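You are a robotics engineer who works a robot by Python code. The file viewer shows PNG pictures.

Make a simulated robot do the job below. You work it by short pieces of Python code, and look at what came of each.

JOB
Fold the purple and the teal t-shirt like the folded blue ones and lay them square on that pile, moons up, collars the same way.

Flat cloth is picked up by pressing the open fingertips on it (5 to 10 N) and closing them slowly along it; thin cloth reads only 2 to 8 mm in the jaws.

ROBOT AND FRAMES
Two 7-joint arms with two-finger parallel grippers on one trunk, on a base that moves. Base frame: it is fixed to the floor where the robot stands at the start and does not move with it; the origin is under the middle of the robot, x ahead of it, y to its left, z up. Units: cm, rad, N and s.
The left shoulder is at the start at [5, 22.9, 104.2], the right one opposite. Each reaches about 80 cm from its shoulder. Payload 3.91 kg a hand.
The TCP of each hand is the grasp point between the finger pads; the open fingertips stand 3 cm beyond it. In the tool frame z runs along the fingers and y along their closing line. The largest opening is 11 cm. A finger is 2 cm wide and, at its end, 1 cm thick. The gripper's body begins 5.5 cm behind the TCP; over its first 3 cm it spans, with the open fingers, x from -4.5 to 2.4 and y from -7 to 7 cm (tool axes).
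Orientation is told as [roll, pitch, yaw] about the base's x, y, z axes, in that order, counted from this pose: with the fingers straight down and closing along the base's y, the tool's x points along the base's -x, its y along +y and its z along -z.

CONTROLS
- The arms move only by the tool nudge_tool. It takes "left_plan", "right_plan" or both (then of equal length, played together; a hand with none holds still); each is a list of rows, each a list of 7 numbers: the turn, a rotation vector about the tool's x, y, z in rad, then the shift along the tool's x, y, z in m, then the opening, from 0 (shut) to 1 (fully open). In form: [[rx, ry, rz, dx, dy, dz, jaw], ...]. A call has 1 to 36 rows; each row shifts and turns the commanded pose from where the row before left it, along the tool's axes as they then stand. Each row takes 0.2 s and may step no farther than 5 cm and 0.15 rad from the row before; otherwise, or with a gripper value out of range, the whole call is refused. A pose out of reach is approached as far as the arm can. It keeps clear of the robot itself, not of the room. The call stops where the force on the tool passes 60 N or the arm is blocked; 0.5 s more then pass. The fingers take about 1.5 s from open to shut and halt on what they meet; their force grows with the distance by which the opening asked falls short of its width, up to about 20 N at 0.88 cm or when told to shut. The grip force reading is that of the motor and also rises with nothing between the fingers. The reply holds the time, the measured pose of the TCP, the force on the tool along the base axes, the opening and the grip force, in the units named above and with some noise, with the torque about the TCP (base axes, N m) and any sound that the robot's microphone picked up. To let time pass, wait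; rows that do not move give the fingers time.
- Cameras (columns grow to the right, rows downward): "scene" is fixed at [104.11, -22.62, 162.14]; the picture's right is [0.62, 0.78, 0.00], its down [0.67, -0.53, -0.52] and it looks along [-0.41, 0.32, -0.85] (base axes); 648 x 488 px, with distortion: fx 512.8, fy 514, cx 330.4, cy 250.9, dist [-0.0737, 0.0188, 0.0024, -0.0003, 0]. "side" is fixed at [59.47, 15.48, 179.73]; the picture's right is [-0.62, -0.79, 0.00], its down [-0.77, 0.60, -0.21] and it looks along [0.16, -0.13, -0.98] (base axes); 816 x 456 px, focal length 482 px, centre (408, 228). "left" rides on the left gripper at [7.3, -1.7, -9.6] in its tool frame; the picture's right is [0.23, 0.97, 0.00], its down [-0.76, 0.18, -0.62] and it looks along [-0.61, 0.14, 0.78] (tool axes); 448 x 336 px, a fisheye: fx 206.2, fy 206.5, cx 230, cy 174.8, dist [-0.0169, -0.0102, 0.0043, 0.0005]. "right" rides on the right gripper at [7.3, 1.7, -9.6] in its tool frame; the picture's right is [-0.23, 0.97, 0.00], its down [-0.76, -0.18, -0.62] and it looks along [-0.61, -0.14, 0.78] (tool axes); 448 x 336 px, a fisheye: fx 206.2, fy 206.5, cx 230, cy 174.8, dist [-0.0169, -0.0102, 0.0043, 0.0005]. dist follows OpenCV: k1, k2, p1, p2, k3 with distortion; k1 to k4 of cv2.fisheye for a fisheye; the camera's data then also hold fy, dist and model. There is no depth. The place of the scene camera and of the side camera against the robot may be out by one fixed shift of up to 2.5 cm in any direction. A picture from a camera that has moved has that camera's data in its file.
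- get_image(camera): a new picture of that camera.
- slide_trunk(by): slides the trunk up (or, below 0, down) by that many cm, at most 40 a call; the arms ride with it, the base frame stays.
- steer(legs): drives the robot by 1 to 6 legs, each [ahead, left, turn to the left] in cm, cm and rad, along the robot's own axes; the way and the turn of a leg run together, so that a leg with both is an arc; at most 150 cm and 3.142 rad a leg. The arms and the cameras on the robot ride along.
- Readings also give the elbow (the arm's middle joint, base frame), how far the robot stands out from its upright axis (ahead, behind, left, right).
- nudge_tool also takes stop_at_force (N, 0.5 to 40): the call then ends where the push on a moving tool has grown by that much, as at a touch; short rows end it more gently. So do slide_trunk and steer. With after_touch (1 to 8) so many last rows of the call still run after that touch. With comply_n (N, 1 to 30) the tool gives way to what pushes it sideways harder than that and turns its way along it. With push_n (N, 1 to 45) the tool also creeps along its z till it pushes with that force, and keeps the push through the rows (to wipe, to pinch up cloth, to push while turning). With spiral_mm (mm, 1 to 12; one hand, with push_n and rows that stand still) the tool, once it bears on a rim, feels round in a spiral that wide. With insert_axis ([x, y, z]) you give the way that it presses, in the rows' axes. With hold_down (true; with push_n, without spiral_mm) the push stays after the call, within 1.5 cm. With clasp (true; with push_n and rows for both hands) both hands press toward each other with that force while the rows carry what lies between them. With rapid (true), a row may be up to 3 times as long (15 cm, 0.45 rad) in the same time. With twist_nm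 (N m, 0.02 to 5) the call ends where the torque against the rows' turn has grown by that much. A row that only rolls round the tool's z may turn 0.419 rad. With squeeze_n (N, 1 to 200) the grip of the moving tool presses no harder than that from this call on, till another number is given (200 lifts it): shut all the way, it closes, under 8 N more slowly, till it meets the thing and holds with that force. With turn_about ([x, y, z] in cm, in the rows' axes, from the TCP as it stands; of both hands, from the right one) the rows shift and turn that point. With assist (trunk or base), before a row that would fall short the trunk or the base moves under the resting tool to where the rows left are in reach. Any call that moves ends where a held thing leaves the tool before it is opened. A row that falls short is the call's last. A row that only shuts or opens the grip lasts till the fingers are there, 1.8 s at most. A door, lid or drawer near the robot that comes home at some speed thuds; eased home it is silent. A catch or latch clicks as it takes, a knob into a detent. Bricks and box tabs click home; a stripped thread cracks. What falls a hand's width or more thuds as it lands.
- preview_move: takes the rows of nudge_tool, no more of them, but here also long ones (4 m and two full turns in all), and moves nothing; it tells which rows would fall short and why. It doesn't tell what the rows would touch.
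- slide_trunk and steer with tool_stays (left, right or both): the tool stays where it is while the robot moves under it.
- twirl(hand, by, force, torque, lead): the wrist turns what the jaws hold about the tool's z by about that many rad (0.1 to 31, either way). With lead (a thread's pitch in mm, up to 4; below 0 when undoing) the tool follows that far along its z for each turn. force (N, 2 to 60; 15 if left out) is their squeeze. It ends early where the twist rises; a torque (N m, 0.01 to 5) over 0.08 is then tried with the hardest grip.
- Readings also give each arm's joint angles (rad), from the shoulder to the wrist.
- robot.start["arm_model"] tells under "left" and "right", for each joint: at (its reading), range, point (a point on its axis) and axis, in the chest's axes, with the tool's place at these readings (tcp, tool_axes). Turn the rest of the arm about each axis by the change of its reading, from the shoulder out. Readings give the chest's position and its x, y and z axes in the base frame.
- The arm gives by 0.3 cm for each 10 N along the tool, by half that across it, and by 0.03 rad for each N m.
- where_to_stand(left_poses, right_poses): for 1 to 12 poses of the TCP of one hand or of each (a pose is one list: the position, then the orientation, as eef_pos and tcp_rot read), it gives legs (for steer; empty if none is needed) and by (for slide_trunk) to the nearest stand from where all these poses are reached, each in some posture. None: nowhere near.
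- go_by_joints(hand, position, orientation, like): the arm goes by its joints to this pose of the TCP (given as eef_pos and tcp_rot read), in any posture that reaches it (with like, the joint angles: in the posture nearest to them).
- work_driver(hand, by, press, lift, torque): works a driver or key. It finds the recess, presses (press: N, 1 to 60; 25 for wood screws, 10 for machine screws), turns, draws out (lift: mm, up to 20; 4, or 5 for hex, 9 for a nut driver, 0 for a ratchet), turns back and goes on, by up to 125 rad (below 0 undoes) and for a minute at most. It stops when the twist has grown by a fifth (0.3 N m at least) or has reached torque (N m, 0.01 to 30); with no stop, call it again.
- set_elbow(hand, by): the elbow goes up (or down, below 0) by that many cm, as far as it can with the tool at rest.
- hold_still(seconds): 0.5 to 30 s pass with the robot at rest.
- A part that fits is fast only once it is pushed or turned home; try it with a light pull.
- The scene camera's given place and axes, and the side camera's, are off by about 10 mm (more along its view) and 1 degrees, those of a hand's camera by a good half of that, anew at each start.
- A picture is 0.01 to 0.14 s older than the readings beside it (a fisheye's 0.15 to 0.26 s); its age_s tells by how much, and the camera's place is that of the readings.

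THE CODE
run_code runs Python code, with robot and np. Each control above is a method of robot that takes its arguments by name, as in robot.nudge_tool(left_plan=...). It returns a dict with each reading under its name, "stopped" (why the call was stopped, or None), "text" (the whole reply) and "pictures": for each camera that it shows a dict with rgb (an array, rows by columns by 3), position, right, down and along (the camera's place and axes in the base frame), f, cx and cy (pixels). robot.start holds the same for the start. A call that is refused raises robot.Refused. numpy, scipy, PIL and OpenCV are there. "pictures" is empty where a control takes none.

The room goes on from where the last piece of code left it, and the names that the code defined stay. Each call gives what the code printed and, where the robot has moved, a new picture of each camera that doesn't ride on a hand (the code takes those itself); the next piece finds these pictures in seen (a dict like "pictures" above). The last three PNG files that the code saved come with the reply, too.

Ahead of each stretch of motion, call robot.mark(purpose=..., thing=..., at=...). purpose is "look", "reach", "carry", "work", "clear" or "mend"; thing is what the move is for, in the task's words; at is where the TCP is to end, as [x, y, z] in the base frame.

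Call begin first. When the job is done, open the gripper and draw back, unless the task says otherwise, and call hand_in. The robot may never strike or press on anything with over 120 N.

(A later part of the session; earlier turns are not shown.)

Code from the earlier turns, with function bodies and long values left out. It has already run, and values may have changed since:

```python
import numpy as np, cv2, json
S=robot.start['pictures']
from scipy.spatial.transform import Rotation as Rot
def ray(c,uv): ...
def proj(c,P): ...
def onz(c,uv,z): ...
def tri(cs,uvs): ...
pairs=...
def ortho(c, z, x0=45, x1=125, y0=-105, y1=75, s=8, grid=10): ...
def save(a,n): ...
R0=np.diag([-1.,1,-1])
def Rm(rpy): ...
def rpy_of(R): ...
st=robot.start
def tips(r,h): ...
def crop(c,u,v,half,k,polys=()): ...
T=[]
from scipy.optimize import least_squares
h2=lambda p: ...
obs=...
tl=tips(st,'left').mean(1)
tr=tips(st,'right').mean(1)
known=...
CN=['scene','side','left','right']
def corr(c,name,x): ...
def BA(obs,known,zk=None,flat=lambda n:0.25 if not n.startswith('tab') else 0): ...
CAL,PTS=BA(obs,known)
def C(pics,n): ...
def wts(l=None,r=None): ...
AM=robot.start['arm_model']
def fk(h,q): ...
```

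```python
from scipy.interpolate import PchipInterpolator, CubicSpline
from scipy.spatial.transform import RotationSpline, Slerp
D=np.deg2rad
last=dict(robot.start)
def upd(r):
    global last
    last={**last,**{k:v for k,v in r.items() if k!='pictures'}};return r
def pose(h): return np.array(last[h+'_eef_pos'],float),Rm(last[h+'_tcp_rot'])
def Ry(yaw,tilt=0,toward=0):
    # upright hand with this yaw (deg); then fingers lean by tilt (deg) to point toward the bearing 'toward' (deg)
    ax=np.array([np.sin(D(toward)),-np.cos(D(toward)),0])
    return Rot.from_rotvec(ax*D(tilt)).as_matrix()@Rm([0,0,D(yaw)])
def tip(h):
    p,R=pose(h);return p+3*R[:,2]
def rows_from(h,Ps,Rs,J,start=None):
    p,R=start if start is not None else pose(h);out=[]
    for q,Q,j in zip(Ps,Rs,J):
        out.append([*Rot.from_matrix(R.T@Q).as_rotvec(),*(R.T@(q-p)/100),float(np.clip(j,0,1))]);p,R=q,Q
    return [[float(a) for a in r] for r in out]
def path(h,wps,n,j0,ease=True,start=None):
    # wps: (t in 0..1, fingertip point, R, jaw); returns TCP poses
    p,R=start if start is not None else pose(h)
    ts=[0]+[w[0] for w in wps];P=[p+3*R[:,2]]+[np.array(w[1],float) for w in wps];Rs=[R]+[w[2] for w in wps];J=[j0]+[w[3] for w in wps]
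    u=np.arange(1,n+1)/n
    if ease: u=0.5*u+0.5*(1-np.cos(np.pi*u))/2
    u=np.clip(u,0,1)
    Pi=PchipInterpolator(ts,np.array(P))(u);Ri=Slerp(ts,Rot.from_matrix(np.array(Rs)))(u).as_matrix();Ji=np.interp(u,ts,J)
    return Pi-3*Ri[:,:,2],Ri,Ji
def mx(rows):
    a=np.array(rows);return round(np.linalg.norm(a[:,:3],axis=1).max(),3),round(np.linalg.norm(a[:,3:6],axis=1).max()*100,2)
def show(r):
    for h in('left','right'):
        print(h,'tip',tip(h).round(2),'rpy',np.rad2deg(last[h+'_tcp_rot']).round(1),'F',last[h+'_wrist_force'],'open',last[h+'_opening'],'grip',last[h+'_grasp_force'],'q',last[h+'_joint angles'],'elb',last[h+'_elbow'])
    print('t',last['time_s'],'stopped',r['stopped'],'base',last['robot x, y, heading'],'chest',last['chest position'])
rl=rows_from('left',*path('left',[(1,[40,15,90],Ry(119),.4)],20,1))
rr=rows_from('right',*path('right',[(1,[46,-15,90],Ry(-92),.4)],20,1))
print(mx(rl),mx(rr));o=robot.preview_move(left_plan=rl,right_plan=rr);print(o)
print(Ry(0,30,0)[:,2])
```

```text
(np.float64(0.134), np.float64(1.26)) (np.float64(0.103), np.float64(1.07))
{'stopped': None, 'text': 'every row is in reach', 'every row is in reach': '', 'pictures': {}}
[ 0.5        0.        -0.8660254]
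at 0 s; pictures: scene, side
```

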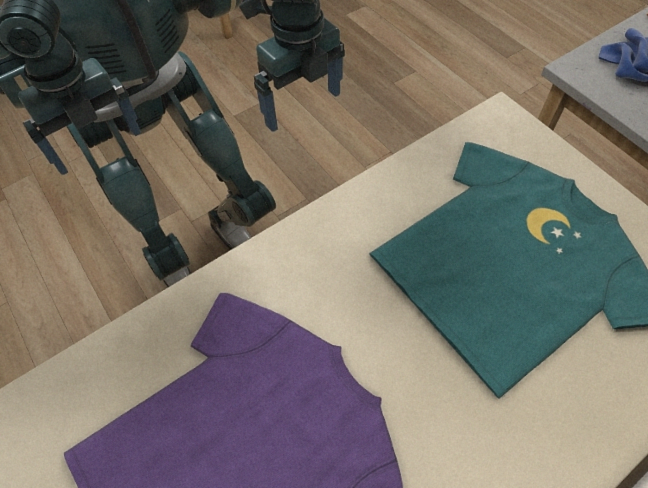

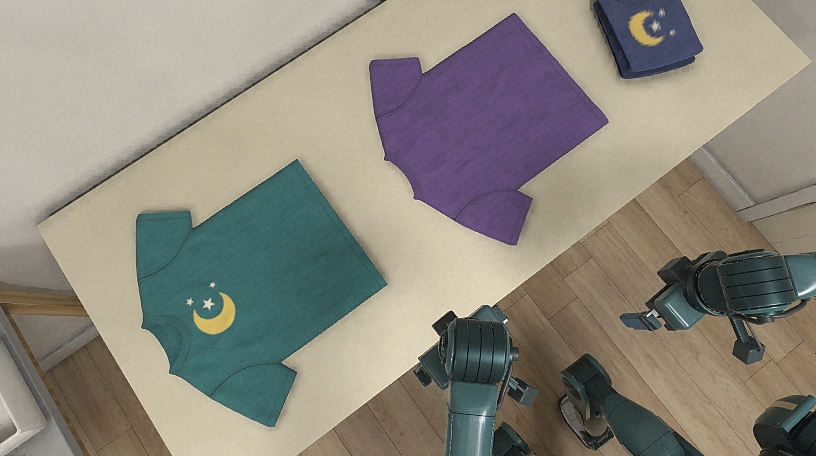

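```python
def pv(l=None,r=None,n=14):
    kw={}
    if l: kw['left_plan']=rows_from('left',*path('left',l,n,1))
    if r: kw['right_plan']=rows_from('right',*path('right',r,n,1))
    return robot.preview_move(**kw)['text']
for x in (28,25,22,19,16):
    for z in (82,92):
        print('near',x,z,pv(l=[(.5,[35,15,z],Ry(119),.4),(1,[x,15,z],Ry(119),.4)],r=[(.5,[40,-15,z],Ry(-92),.4),(1,[x+7,-15,z],Ry(-92),.4)])[:260])
for x in (58,60,62,64,66):
    print('far',x,pv(l=[(1,[x,15,80],Ry(56),.4)],r=[(1,[x-7,-15,80],Ry(-92),.4)])[:260])
```

```text
near 28 82 every row is in reach
near 28 92 every row is in reach
near 25 82 left hand would fall short: row 13, 14 (row 13: joint 4 at its end (1 is at the shoulder); short by 0.7 cm and 0.0 rad; the last pose is in reach with the trunk moved by -10.0 cm; with assist the robot looks for a place from which the rows are in reach)
near 25 92 every row is in reach
near 22 82 left hand would fall short: row 11, 12, 13, 14 (row 11: joint 4 at its end (1 is at the shoulder); short by 0.5 cm and 0.0 rad; the last pose is in reach with the trunk moved by -15.0 cm; with assist the robot looks for a place from which the rows are in reach
near 22 92 left hand would fall short: row 13, 14 (row 13: joint 4 at its end (1 is at the shoulder); short by 0.8 cm and 0.0 rad; the last pose is in reach with the trunk moved by -5.0 cm; with assist the robot looks for a place from which the rows are in reach)
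near 19 82 left hand would fall short: row 11, 12, 13, 14 (row 11: joint 4 at its end (1 is at the shoulder); short by 2.2 cm and 0.0 rad; the last pose is in reach with the trunk moved by 20.0 cm; with assist the robot looks for a place from which the rows are in reach)
near 19 92 left hand would fall short: row 12, 13, 14 (row 12: joint 4 at its end (1 is at the shoulder); short by 1.8 cm and 0.0 rad; the last pose is in reach with the trunk moved by -25.0 cm; with assist the robot looks for a place from which the rows are in reach)
near 16 82 left hand would fall short: row 10, 11, 12, 13, 14 (row 10: joint 4 at its end (1 is at the shoulder); short by 1.0 cm and 0.0 rad; no clear posture reaches the last pose from here; it does with the base -7.1 cm ahead and 7.1 to the left; with assist the robot
near 16 92 left hand would fall short: row 11, 12, 13, 14 (row 11: joint 4 at its end (1 is at the shoulder); short by 1.4 cm and 0.0 rad; the last pose is in reach with the trunk moved by -25.0 cm; with assist the robot looks for a place from which the rows are in reach
far 58 every row is in reach
far 60 every row is in reach
far 62 every row is in reach
far 64 every row is in reach
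far 66 left hand would fall short: row 14 (row 14: the arm is stretched; short by 0.8 cm and 0.017 rad; no clear posture reaches the last pose from here; it does with the base 10.0 cm ahead and 0.0 to the left; it does with the tool turned by [-0.297, -0.436, 0.0] ra
at 0 s; pictures: scene, side
```

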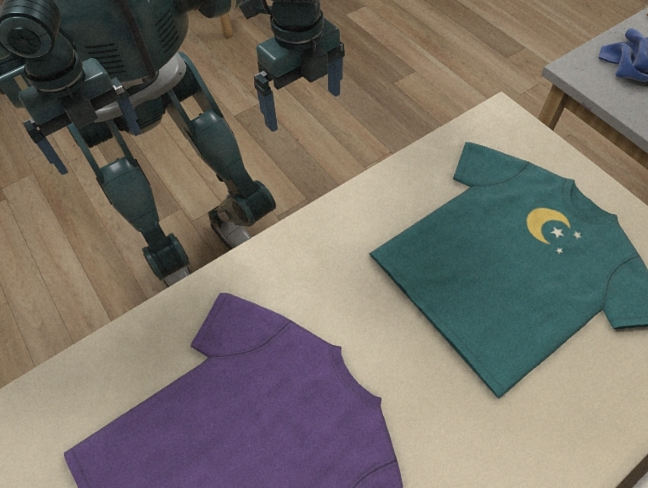

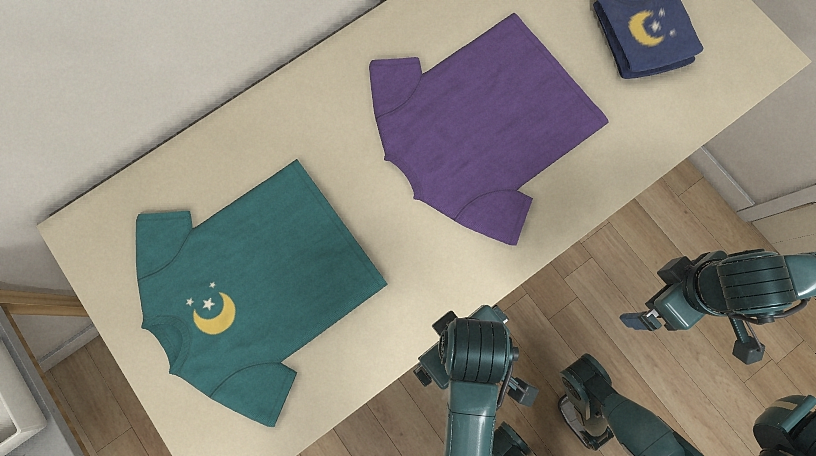

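```python
robot.mark(purpose="reach",thing="purple t-shirt, near sleeve and hem corner",at=[60.5,-16.5,83])
r=upd(robot.steer(legs=[[20.5,-29.5,-0.035]]));show(r);print(r['text'])
def snap(names=('left','right','side','scene')):
    return {n:robot.get_image(camera=n)['pictures'][n] for n in names}
def big(c,k=2): return cv2.resize(c['rgb'],None,fx=k,fy=k,interpolation=cv2.INTER_CUBIC)
P1=snap();L1=dict(last)
save(np.hstack([big(P1['left']),big(P1['right'])]),'hands.png')
```

```text
left tip [ 71.87 -20.46 105.57] rpy [ 0.2  0.  -2.5] F [-0.1, 0.0, 0.3] open 11.0 grip 0.2 q [2.234, 0.305, -1.936, 1.152, -0.948, 1.716, -2.375] elb [50.3, -0.29, 122.19]
right tip [ 57.35 -47.91 104.47] rpy [-0.5  0.  -1.8] F [-0.2, 0.1, 0.0] open 11.0 grip 0.0 q [2.407, 0.717, -1.878, 1.836, -0.916, 1.684, -2.087] elb [40.5, -72.32, 122.01]
t 3.2 stopped None base [20.23, -29.55, -0.037] chest [20.06, -29.66, 104.17]
time_s: 3.2
left_eef_pos: [71.87, -20.47, 108.57]
left_tcp_rot: [0.003, 0.0, -0.043]
left_wrist_force: [-0.1, 0.0, 0.3]
left_moment: [0.0, -0.02, 0.0]
left_opening: 11.0
left_grasp_force: 0.2
left_joint angles: [2.234, 0.305, -1.936, 1.152, -0.948, 1.716, -2.375]
left_elbow: [50.3, -0.29, 122.19]
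right_eef_pos: [57.35, -47.88, 107.47]
right_tcp_rot: [-0.009, 0.0, -0.031]
right_wrist_force: [-0.2, 0.1, 0.0]
right_moment: [-0.01, -0.02, 0.0]
right_opening: 11.0
right_grasp_force: 0.0
right_joint angles: [2.407, 0.717, -1.878, 1.836, -0.916, 1.684, -2.087]
right_elbow: [40.5, -72.32, 122.01]
trunk travel left (down, up): [-26.2, 24.1]
robot x, y, heading: [20.23, -29.55, -0.037]
stands out: [56.0, 30.0, 38.0, 49.0]
chest position: [20.06, -29.66, 104.17]
chest axes: [[0.9994, -0.0357, 0.0003], [0.0357, 0.9994, -0.0003], [-0.0003, 0.0003, 1.0]]
at 3 s; pictures: scene, side, hands.png
```

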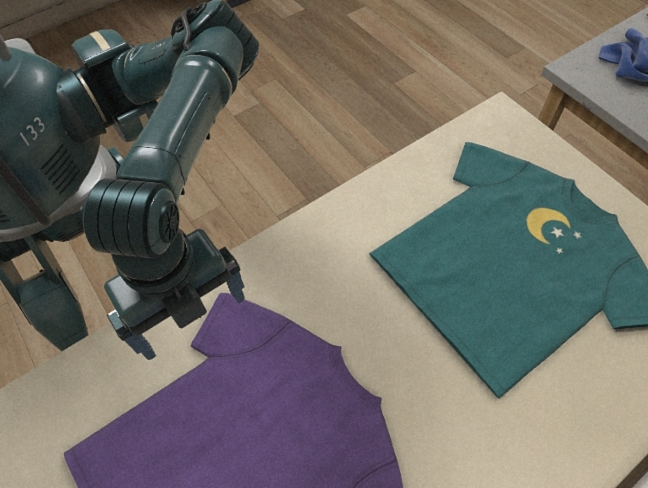

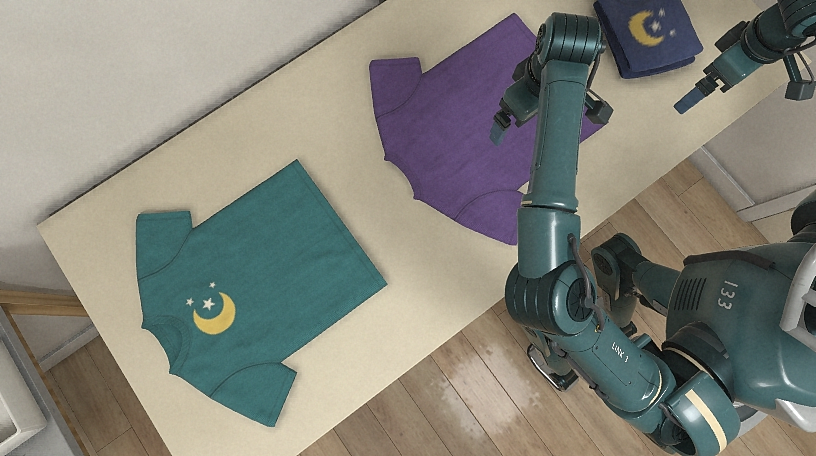

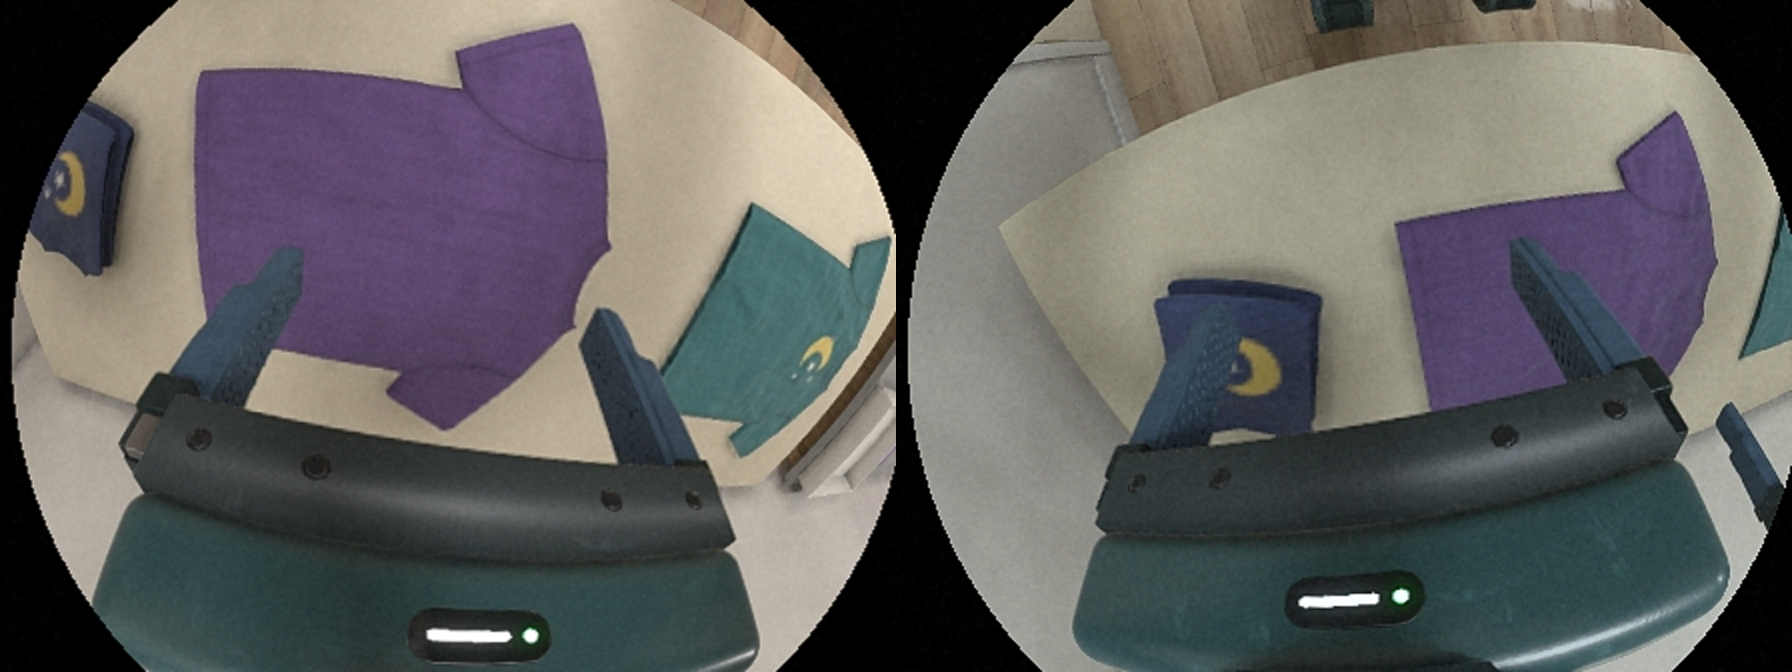

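```python
for k,p in {'pur sl':(575,23),'pur sl in':(456,51),'pur hem':(201,71),'pur col n':(611,247),'pur col f':(575,329),'teal hem near':(752,203),'pur fsl':(448,431),'pur fsl in':(386,393)}.items(): obs.append(('left',P1['left'],k,h2(p)))
for k,p in {'pur sl':(1676,111),'pur sl in':(1616,161),'pur hem':(1395,223),'pur col n':(1718,262),'tabNR':(998,229),'teal hem far':(1740,358)}.items(): obs.append(('right',P1['right'],k,h2((p[0]-896,p[1]))))
obs+=[('side',S['side'],'pur fsl',h2((741,121))),('side',S['side'],'pur fsl in',h2((836,114)))]
obs+=[('side',S['side'],'free top NL',np.array([632,71.5])),('right',P1['right'],'free top NL',h2((1312-896,311))),('left',P1['left'],'free top NL',h2((116,130))),
      ('side',S['side'],'free top NR',np.array([703,49])),('right',P1['right'],'free top NR',h2((1155-896,300))),
      ('side',S['side'],'free star',np.array([655.2,26])),('left',P1['left'],'free star',h2((59,180))),('right',P1['right'],'free star',h2((1234-896,369)))]
CAL,PTS=BA(obs,known)
for k,v in PTS.items(): print(k,v.round(1))
zt=PTS['free star'][2]
save(np.hstack([ortho(c,zt,55,100,-90,-48,12,5) for c in (C(S,'side'),C(P1,'right'),C(P1,'left'))]),'pile.png')
save(np.hstack([cv2.resize(P1['right']['rgb'][125:230,115:230],None,fx=7,fy=7,interpolation=cv2.INTER_CUBIC),cv2.resize(P1['left']['rgb'][40:145,0:90],None,fx=7,fy=7,interpolation=cv2.INTER_CUBIC)]),'pile2.png')
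```

```text
cost 16.826880998454858 table z 79.7 +- 0.21 shift [-2.53  0.5  -0.83]
scene [-0.038 -0.375  0.477 -0.001 -0.011  0.005]
side [ 0.011 -0.156  0.631 -0.002  0.004  0.005]
left [ 0.326 -0.227 -0.079 -0.003  0.009 -0.002]
right [-0.326  0.117 -0.724 -0.002  0.     0.017]
free star [ 74.4 -67.4  84.2]
free top NL [ 69.7 -56.3  83.5]
free top NR [ 64.  -72.7  83. ]
pur col f [88.3 -2.8 80. ]
pur col n [77.5 -2.3 79.9]
pur fsl [108.7 -14.6  80. ]
pur fsl in [102.8 -23.6  80. ]
pur hem [ 64.8 -46.5  80. ]
pur hem far [ 97.7 -48.1  79.9]
pur sl [ 56.7 -12.6  79.9]
pur sl in [ 62.  -21.9  80.1]
star [85.8 43.7 80.7]
tabNL [52.7 65.5 79.7]
tabNR [ 47.  -92.8  79.7]
teal col far [90.4 56.8 79.9]
teal col near [79.6 57.1 80. ]
teal hem far [100.   12.   79.9]
teal hem near [66.9 13.2 79.9]
teal sl near in [64.1 37.7 80. ]
teal sl near out [58.7 47.  80. ]
at 3 s; pictures: pile.png, pile2.png
```

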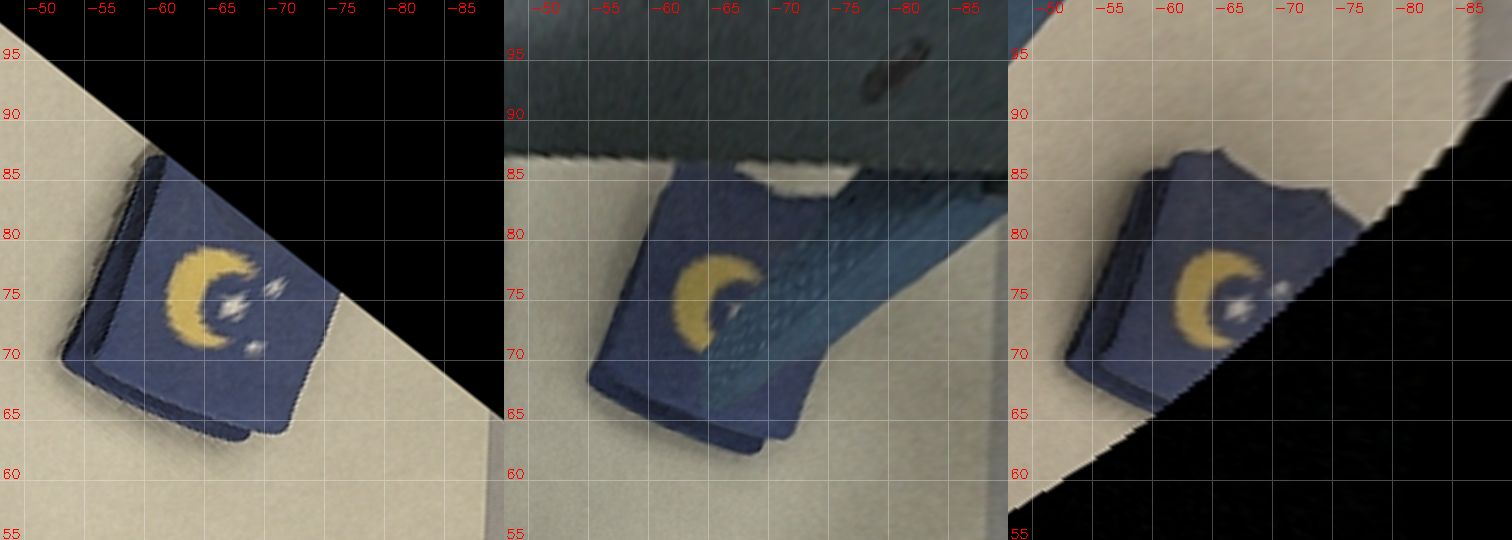

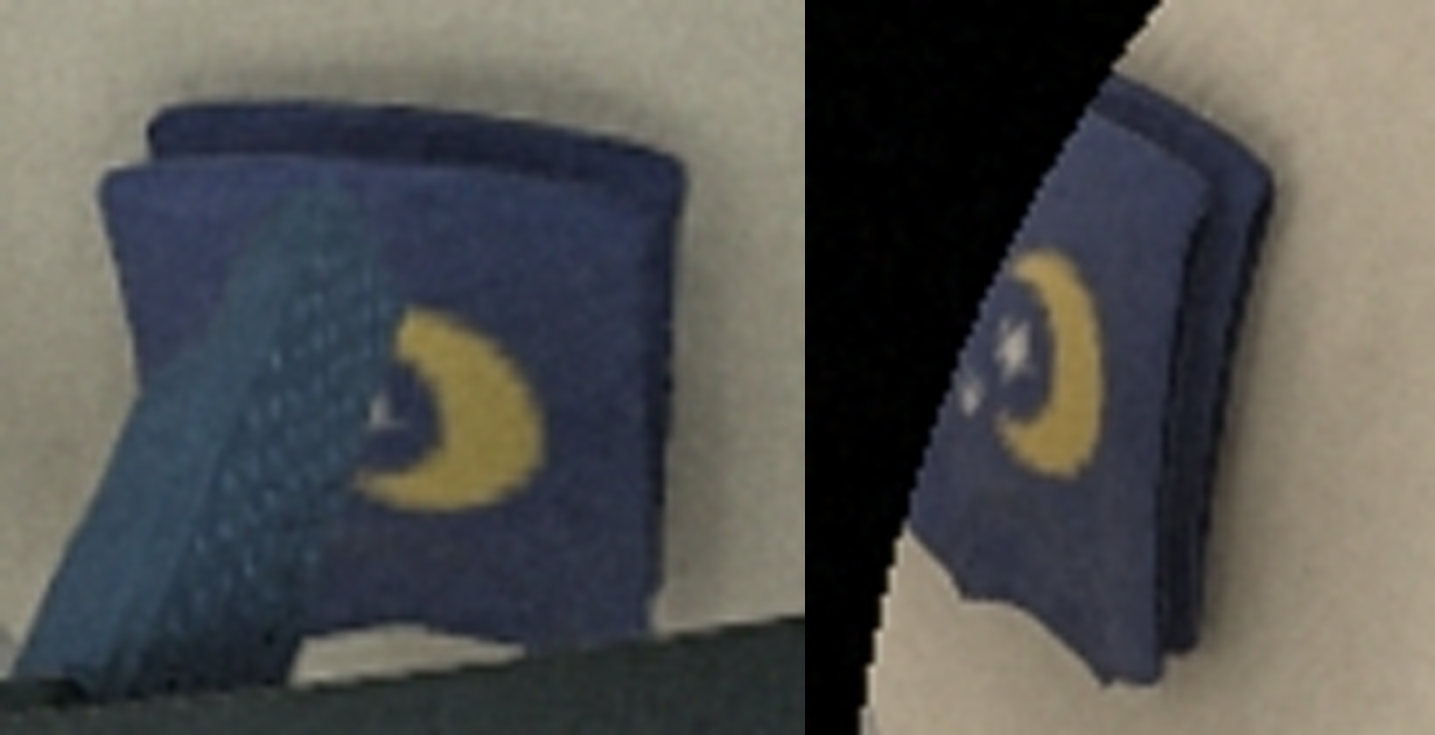

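```python
ZT=79.7
def unit(v): v=np.array(v,float);return v/np.linalg.norm(v)
def v3(p,z): return np.array([p[0],p[1],z],float)
def go(l=None,r=None,n=12,ease=True,check=True,**kw):
    a={}
    if l: a['left_plan']=rows_from('left',*path('left',l,n,JAW['left'],ease))
    if r: a['right_plan']=rows_from('right',*path('right',r,n,JAW['right'],ease))
    for k in a:
        m=mx(a[k])
        if m[0]>.15 or m[1]>5: raise Exception(f'too fast {k} {m}')
    if check:
        t=robot.preview_move(**a)['text']
        if 'every row is in reach' not in t: raise Exception(t)
    o=upd(robot.nudge_tool(**a,**kw))
    if l: JAW['left']=l[-1][3]
    if r: JAW['right']=r[-1][3]
    show(o);return o
JAW={'left':1.,'right':1.}
a,b=PTS['pur sl'][:2],PTS['pur sl in'][:2]
c=unit(b-a);nin=np.array([-c[1],c[0]])
gL=a+(b-a)/3+nin*2.5
U=np.array([.9993,-.0368]);V=np.array([.0368,.9993])
gR=PTS['pur hem'][:2]+U*2.3+V*2.2
yawL=np.rad2deg(np.arctan2(nin[1],nin[0]))+90
print(gL,gR,yawL)
robot.mark(purpose="reach",thing="purple t-shirt, near sleeve and hem corner",at=[float(gL[0]),float(gL[1]),83])
o=go(l=[(.75,v3(gL+[.8,-.4],ZT+7),Ry(yawL-22),.33),(1,v3(gL,ZT+2.2),Ry(yawL),3.5/11)],r=[(.75,v3(gR+[-.8,-.3],ZT+7),Ry(-77),.31),(1,v3(gR,ZT+2.2),Ry(-92.1),3.2/11)],n=19)
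P2=snap();L2=dict(last)
def drawtips(P,h,z=None,k=2):
    c=C(P,h);im=big(c,k)
    for t in tips(last,h):
        for zz,col in((None,(255,255,0)),(z,(255,0,0))):
            t2=t.copy()
            if zz is not None: t2[:,2]=zz
            cv2.polylines(im,[(proj(c,t2)*k+(k-1)/2).round().astype(np.int32)],True,col,1)
    return im
save(np.hstack([drawtips(P2,'left',ZT+.3),drawtips(P2,'right',ZT+.3)]),'hands.png')
```

```text
[ 60.62829728 -14.50001966] [ 67.12993828 -44.40416333] 119.73388192628938
Traceback (most recent call last):
  File "code11", line 28, in <module>
    o=go(l=[(.75,v3(gL+[.8,-.4],ZT+7),Ry(yawL-22),.33),(1,v3(gL,ZT+2.2),Ry(yawL),3.5/11)],r=[(.75,v3(gR+[-.8,-.3],ZT+7),Ry(-77),.31),(1,v3(gR,ZT+2.2),Ry(-92.1),3.2/11)],n=19)
  File "code11", line 11, in go
    if m[0]>.15 or m[1]>5: raise Exception(f'too fast {k} {m}')
                           ^^^^^^^^^^^^^^^^^^^^^^^^^^^^^^^^^^^^
Exception: too fast left_plan (np.float64(0.158), np.float64(1.97))
at 3 s; pictures: none, as the robot has not moved
```

```python
_go=go
def go(l=None,r=None,n=12,**kw):
    while True:
        try: return _go(l,r,n,**kw)
        except Exception as e:
            if str(e).startswith('too fast') and n<36: n+=1
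            else: raise
def drawtips(P,h,z=None,k=2):
    c=C(P,h);im=big(c,k)
    for t in tips(last,h):
        for zz,col in((None,(255,255,0)),(z,(255,0,0))):
            t2=t.copy()
            if zz is not None: t2[:,2]=zz
            cv2.polylines(im,[(proj(c,t2)*k+(k-1)/2).round().astype(np.int32)],True,col,1)
    return im
o=go(l=[(.75,v3(gL+[.8,-.4],ZT+7),Ry(yawL-22),.33),(1,v3(gL,ZT+2.2),Ry(yawL),3.5/11)],r=[(.75,v3(gR+[-.8,-.3],ZT+7),Ry(-77),.31),(1,v3(gR,ZT+2.2),Ry(-92.1),3.2/11)],n=20)
P2=snap();L2=dict(last)
save(np.hstack([drawtips(P2,'left',ZT+.3),drawtips(P2,'right',ZT+.3)]),'hands.png')
```

```text
left tip [ 60.69 -14.47  81.91] rpy [ 0.000e+00 -1.000e-01  1.197e+02] F [-0.2, 0.0, 0.1] open 3.63 grip 0.0 q [2.087, 0.688, -2.201, 2.032, -1.321, 1.159, 0.148] elb [48.9, 10.57, 115.5]
right tip [ 67.23 -44.46  81.89] rpy [ -0.2   0.1 -92.2] F [-0.1, -0.2, 0.3] open 3.13 grip 0.1 q [2.032, 0.457, -2.215, 1.674, -1.161, 1.138, -0.579] elb [49.9, -65.92, 115.8]
t 7.7 stopped None base [20.25, -29.57, -0.037] chest [20.09, -29.71, 104.2]
at 8 s; pictures: scene, side, hands.png
```

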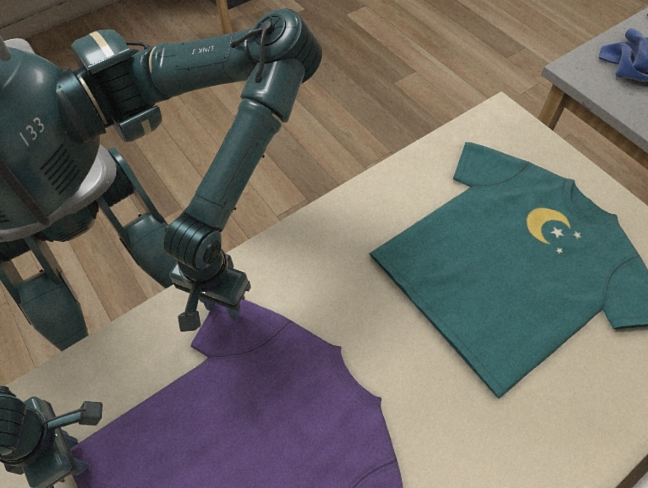

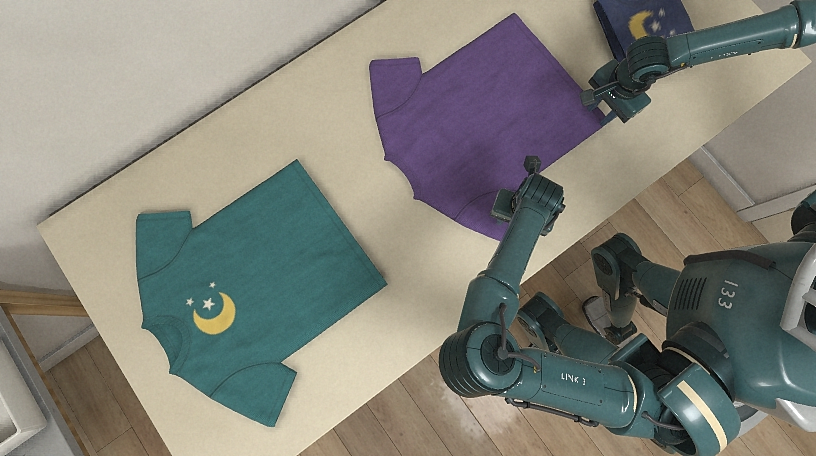

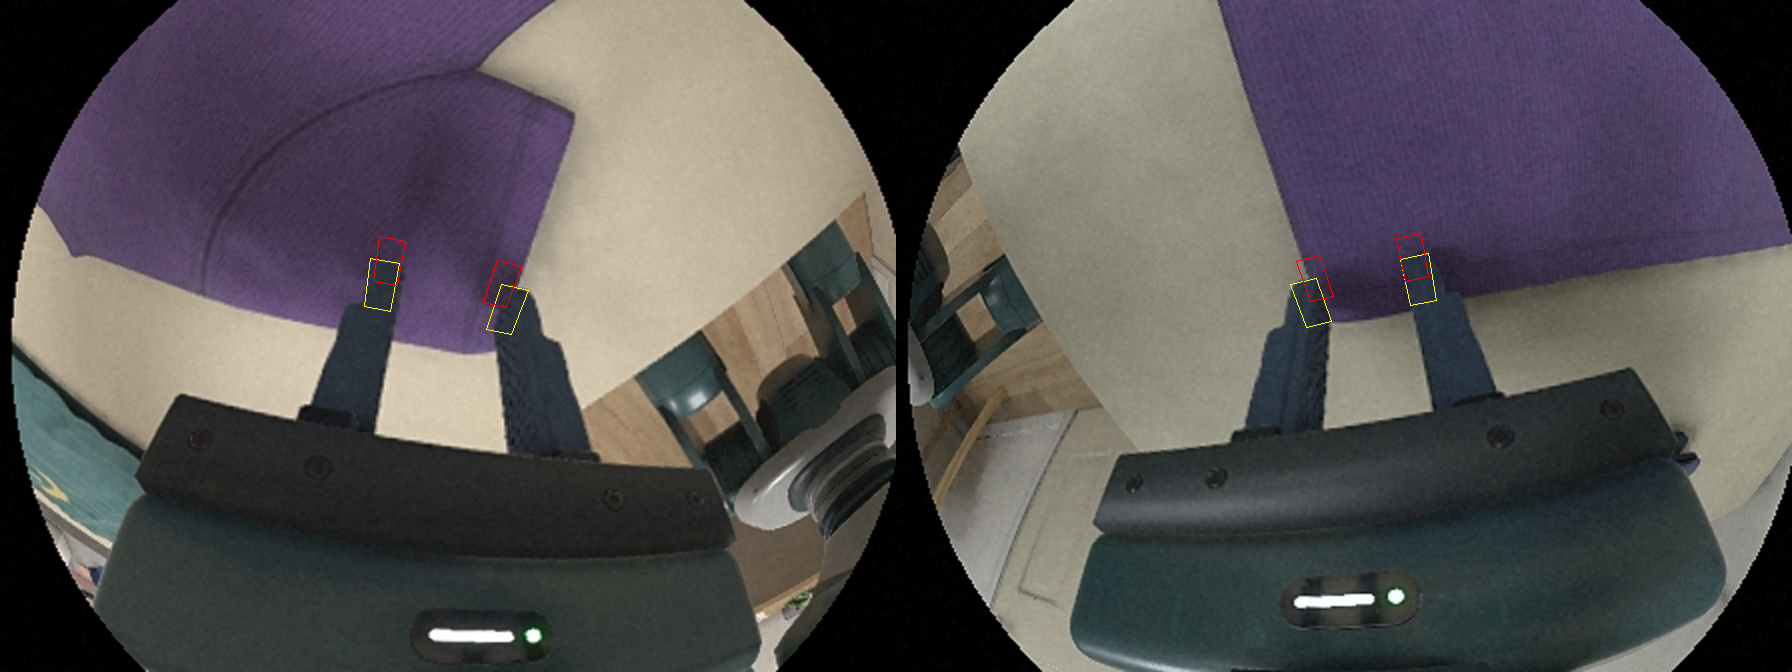

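```python
def press(hs,down=1.2,F=7,wait=6):
    a={h+'_plan':[[0,0,0,0,0,down/300,JAW[h]]]*3+[[0,0,0,0,0,0,JAW[h]]]*wait for h in hs}
    o=upd(robot.nudge_tool(**a,push_n=F));show(o);return o
def shut(hs,F=7,step=.42,shift=None):
    n=int(max(JAW[h]*11 for h in hs)/step)
    a={h+'_plan':[[0,0,0,0,(shift[h]/n/100 if shift else 0),0,float(JAW[h]*(1-(i+1)/n))] for i in range(n)]+[[0,0,0,0,0,0,0.]]*2 for h in hs}
    o=upd(robot.nudge_tool(**a,push_n=F))
    for h in hs: JAW[h]=0.
    show(o);return o
def hands(P): save(np.hstack([big(P['left']),big(P['right'])]),'hands.png')
B=('left','right')
o=press(B);print(o['text'][-400:])
if all(abs(last[h+'_wrist_force'][2])>3.5 for h in B):
    o=shut(B)
P3=snap(B);hands(P3)
```

```text
left tip [ 60.59 -14.5   80.26] rpy [-1.000e-01 -1.000e-01  1.196e+02] F [-0.4, 1.4, 7.1] open 3.47 grip 0.1 q [2.051, 0.679, -2.215, 2.03, -1.361, 1.129, 0.166] elb [49.4, 10.4, 114.7]
right tip [ 67.22 -44.46  80.02] rpy [  0.3   0.  -92.2] F [-1.1, -1.0, 6.4] open 3.1 grip 0.0 q [1.998, 0.45, -2.231, 1.677, -1.201, 1.098, -0.559] elb [50.39, -65.8, 114.91]
t 9.7 stopped None base [20.25, -29.57, -0.037] chest [20.02, -29.71, 104.19]
50.39, -65.8, 114.91]
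left joints allow a turn about the tool's z of: [3.142, -2.967]
right joints allow a turn about the tool's z of: [3.665, -2.443]
trunk travel left (down, up): [-26.2, 24.1]
robot x, y, heading: [20.25, -29.57, -0.037]
stands out: [53.0, 30.0, 48.0, 43.0]
chest position: [20.02, -29.71, 104.19]
chest axes: [[0.9994, -0.0358, 0.0011], [0.0358, 0.9994, 0.0], [-0.0011, 0.0, 1.0]]
left tip [ 60.62 -14.53  80.26] rpy [1.000e-01 0.000e+00 1.198e+02] F [-1.9, -0.7, 6.8] open 0.68 grip 3.8 q [2.047, 0.681, -2.211, 2.026, -1.358, 1.131, 0.164] elb [49.4, 10.4, 114.61]
right tip [ 67.25 -44.44  80.02] rpy [  0.2   0.  -92. ] F [0.4, 0.8, 7.3] open 0.43 grip 20.1 q [1.993, 0.45, -2.227, 1.674, -1.199, 1.101, -0.565] elb [50.4, -65.79, 114.79]
t 17.1 stopped None base [20.25, -29.57, -0.037] chest [20.01, -29.71, 104.19]
at 17 s; pictures: scene, side, hands.png
```

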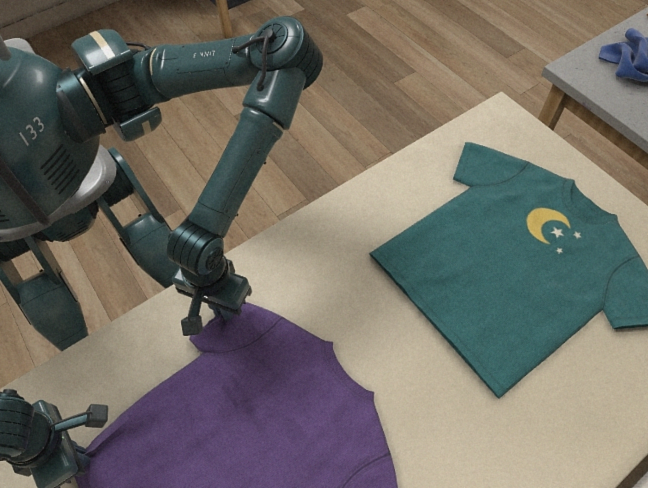

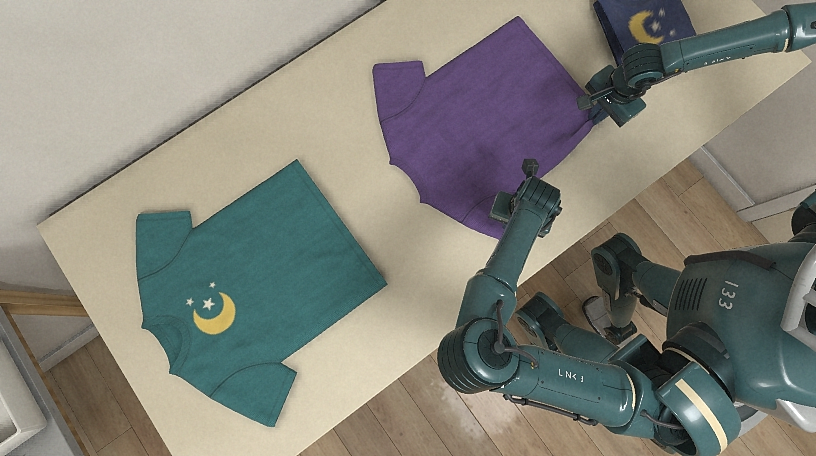

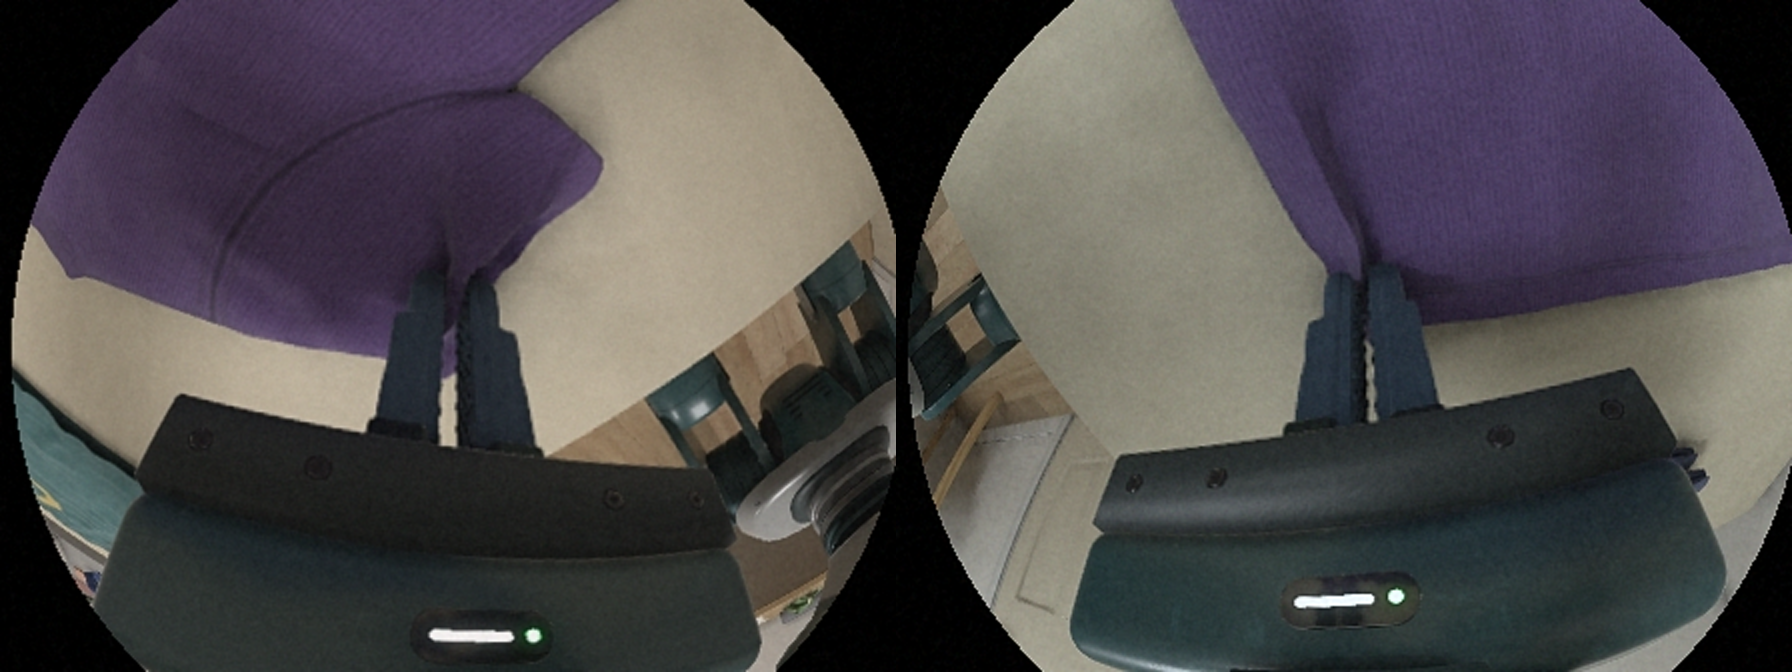

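```python
tL,tR=tip('left'),tip('right');RL,RR=pose('left')[1],pose('right')[1]
dl=lambda d,z:np.r_[-U*d,z]
robot.mark(purpose="work",thing="purple t-shirt, draw nearer and fold the near side in",at=(tL+dl(12.5,5.5)).round(1).tolist())
o=go(l=[(.2,tL+dl(.5,1.2),RL,0),(1,tL+dl(12.5,2.5),RL,0)],r=[(.2,tR+dl(.5,1.2),RR,0),(1,tR+dl(12.5,2.0),RR,0)],n=12)
P4=snap();hands(P4)
save(np.hstack([ortho(C(P4,n),ZT+.4,40,112,-56,8,12,5) for n in('side','scene')]),'o.png')
```

```text
left tip [ 48.08 -14.02  82.44] rpy [-1.000e-01 -1.000e-01  1.199e+02] F [0.3, 0.0, -0.2] open 0.37 grip 20.2 q [2.203, 0.796, -2.211, 2.492, -1.422, 1.143, 0.511] elb [45.79, 13.3, 116.7]
right tip [ 54.71 -43.97  81.72] rpy [ -0.2   0.  -92.1] F [0.0, 0.0, 0.1] open 0.43 grip 19.9 q [2.128, 0.597, -2.197, 2.182, -1.328, 1.091, -0.19] elb [46.9, -69.71, 117.2]
t 19.9 stopped None base [20.25, -29.57, -0.037] chest [20.1, -29.71, 104.15]
at 20 s; pictures: scene, side, hands.png, o.png
```

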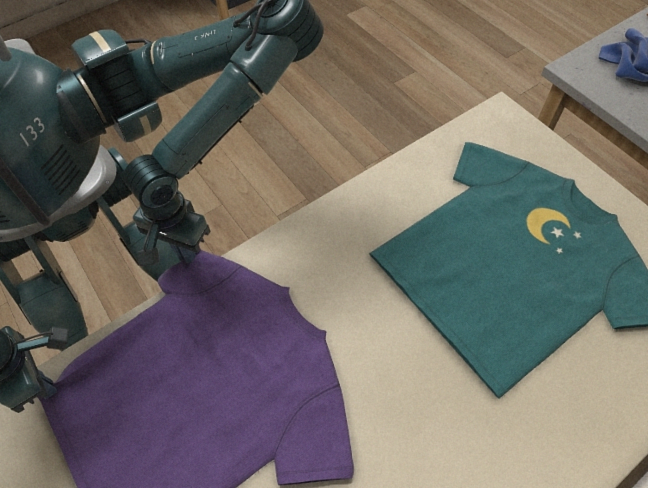

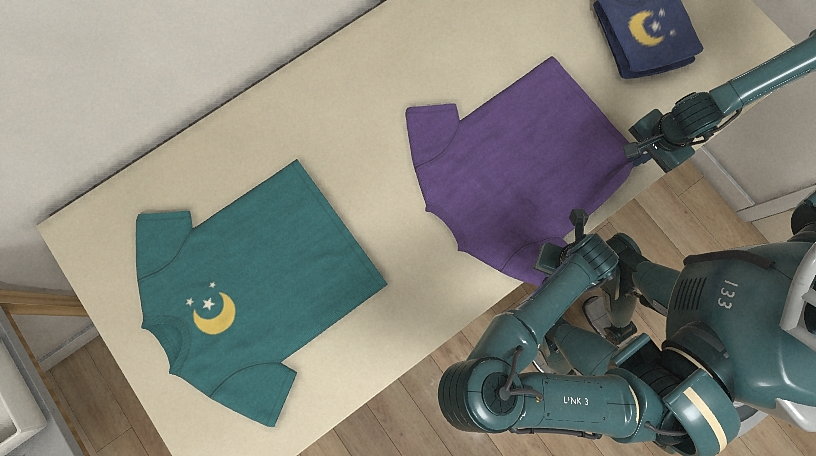

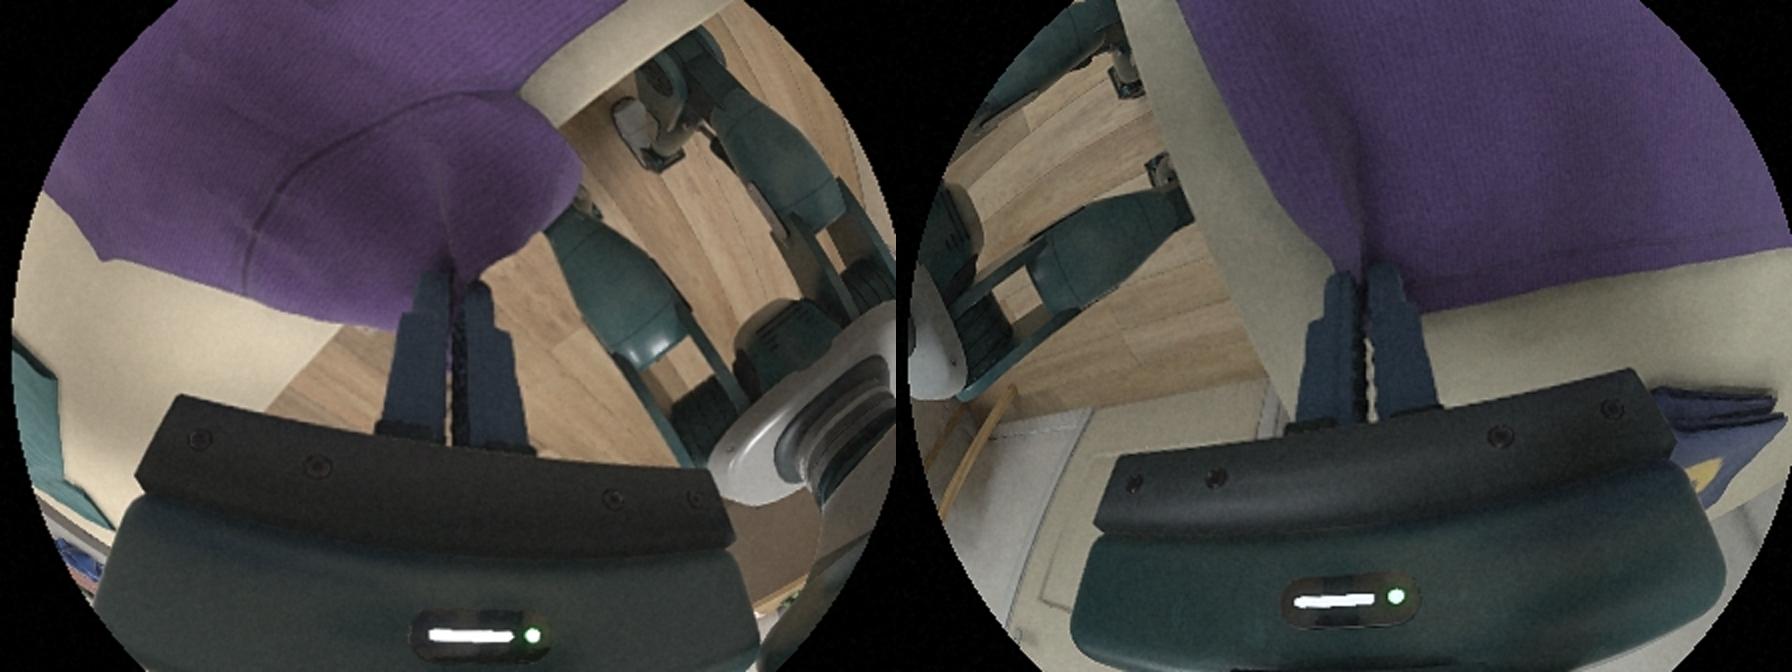

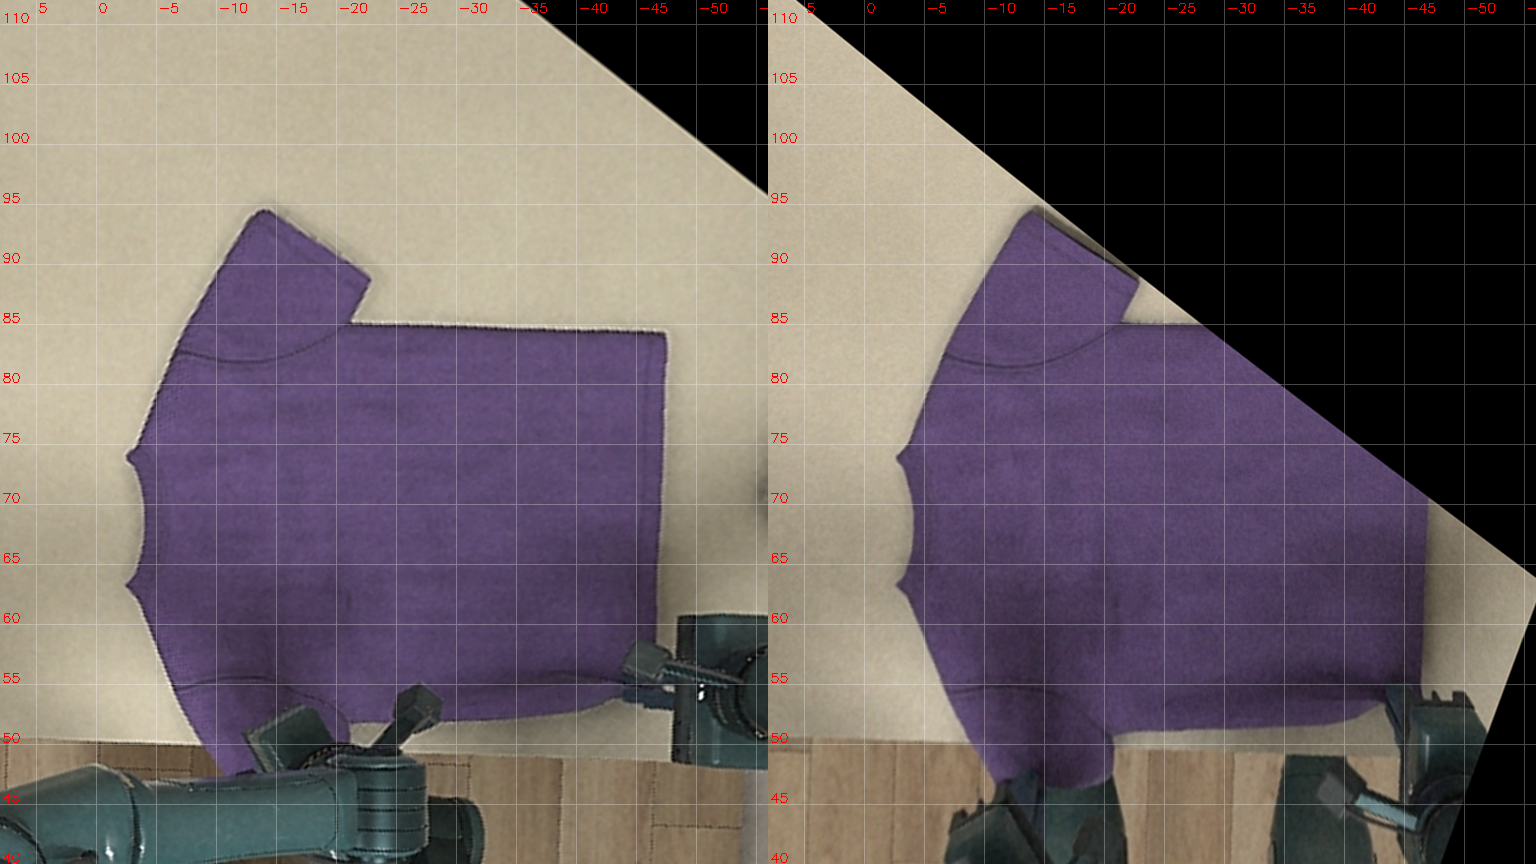

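```python
ZT=79.8
robot.mark(purpose="work",thing="purple t-shirt, fold the near side in",at=[72,-14,85])
l=[(.25,[52,-13.9,ZT+7.8],Ry(107),0),(.5,[59.5,-13.8,ZT+11],Ry(88,10,178),0),(.75,[66.5,-13.7,ZT+8.3],Ry(70,24,160),0),(1,[70.6,-13.6,ZT+3.0],Ry(58,35,148),0)]
r=[(.25,[56,-44,ZT+4.2],Ry(-92),0),(.5,[58.8,-44,ZT+5.4],Ry(-92,12,178),0),(.75,[61.3,-44.05,ZT+4.6],Ry(-92,28,178),0),(1,[62.8,-44.1,ZT+3.0],Ry(-92,40,178),0)]
o=go(l,r,n=18)
def look(x0=44,x1=100,y0=-56,y1=8,s=12,z=.8):
    P=snap();hands(P)
    save(np.hstack([ortho(C(P,n),ZT+z,x0,x1,y0,y1,s,5) for n in('side','scene')]),'o.png');return P
P5=look()
```

```text
left tip [ 70.61 -13.65  82.74] rpy [34.8 -0.1 57.7] F [-0.1, -0.4, 0.5] open 0.37 grip 19.7 q [1.721, 0.171, -2.086, 0.871, -1.087, 1.913, -1.496] elb [56.69, -4.5, 107.79]
right tip [ 62.77 -44.11  82.82] rpy [-39.9   0.2 -92.1] F [-0.3, -0.2, -0.2] open 0.4 grip 20.5 q [1.765, 0.305, -2.1, 1.148, -0.737, 1.768, -0.876] elb [53.71, -61.5, 108.9]
t 24.5 stopped None base [20.24, -29.57, -0.037] chest [20.09, -29.71, 104.14]
at 24 s; pictures: scene, side, hands.png, o.png
```

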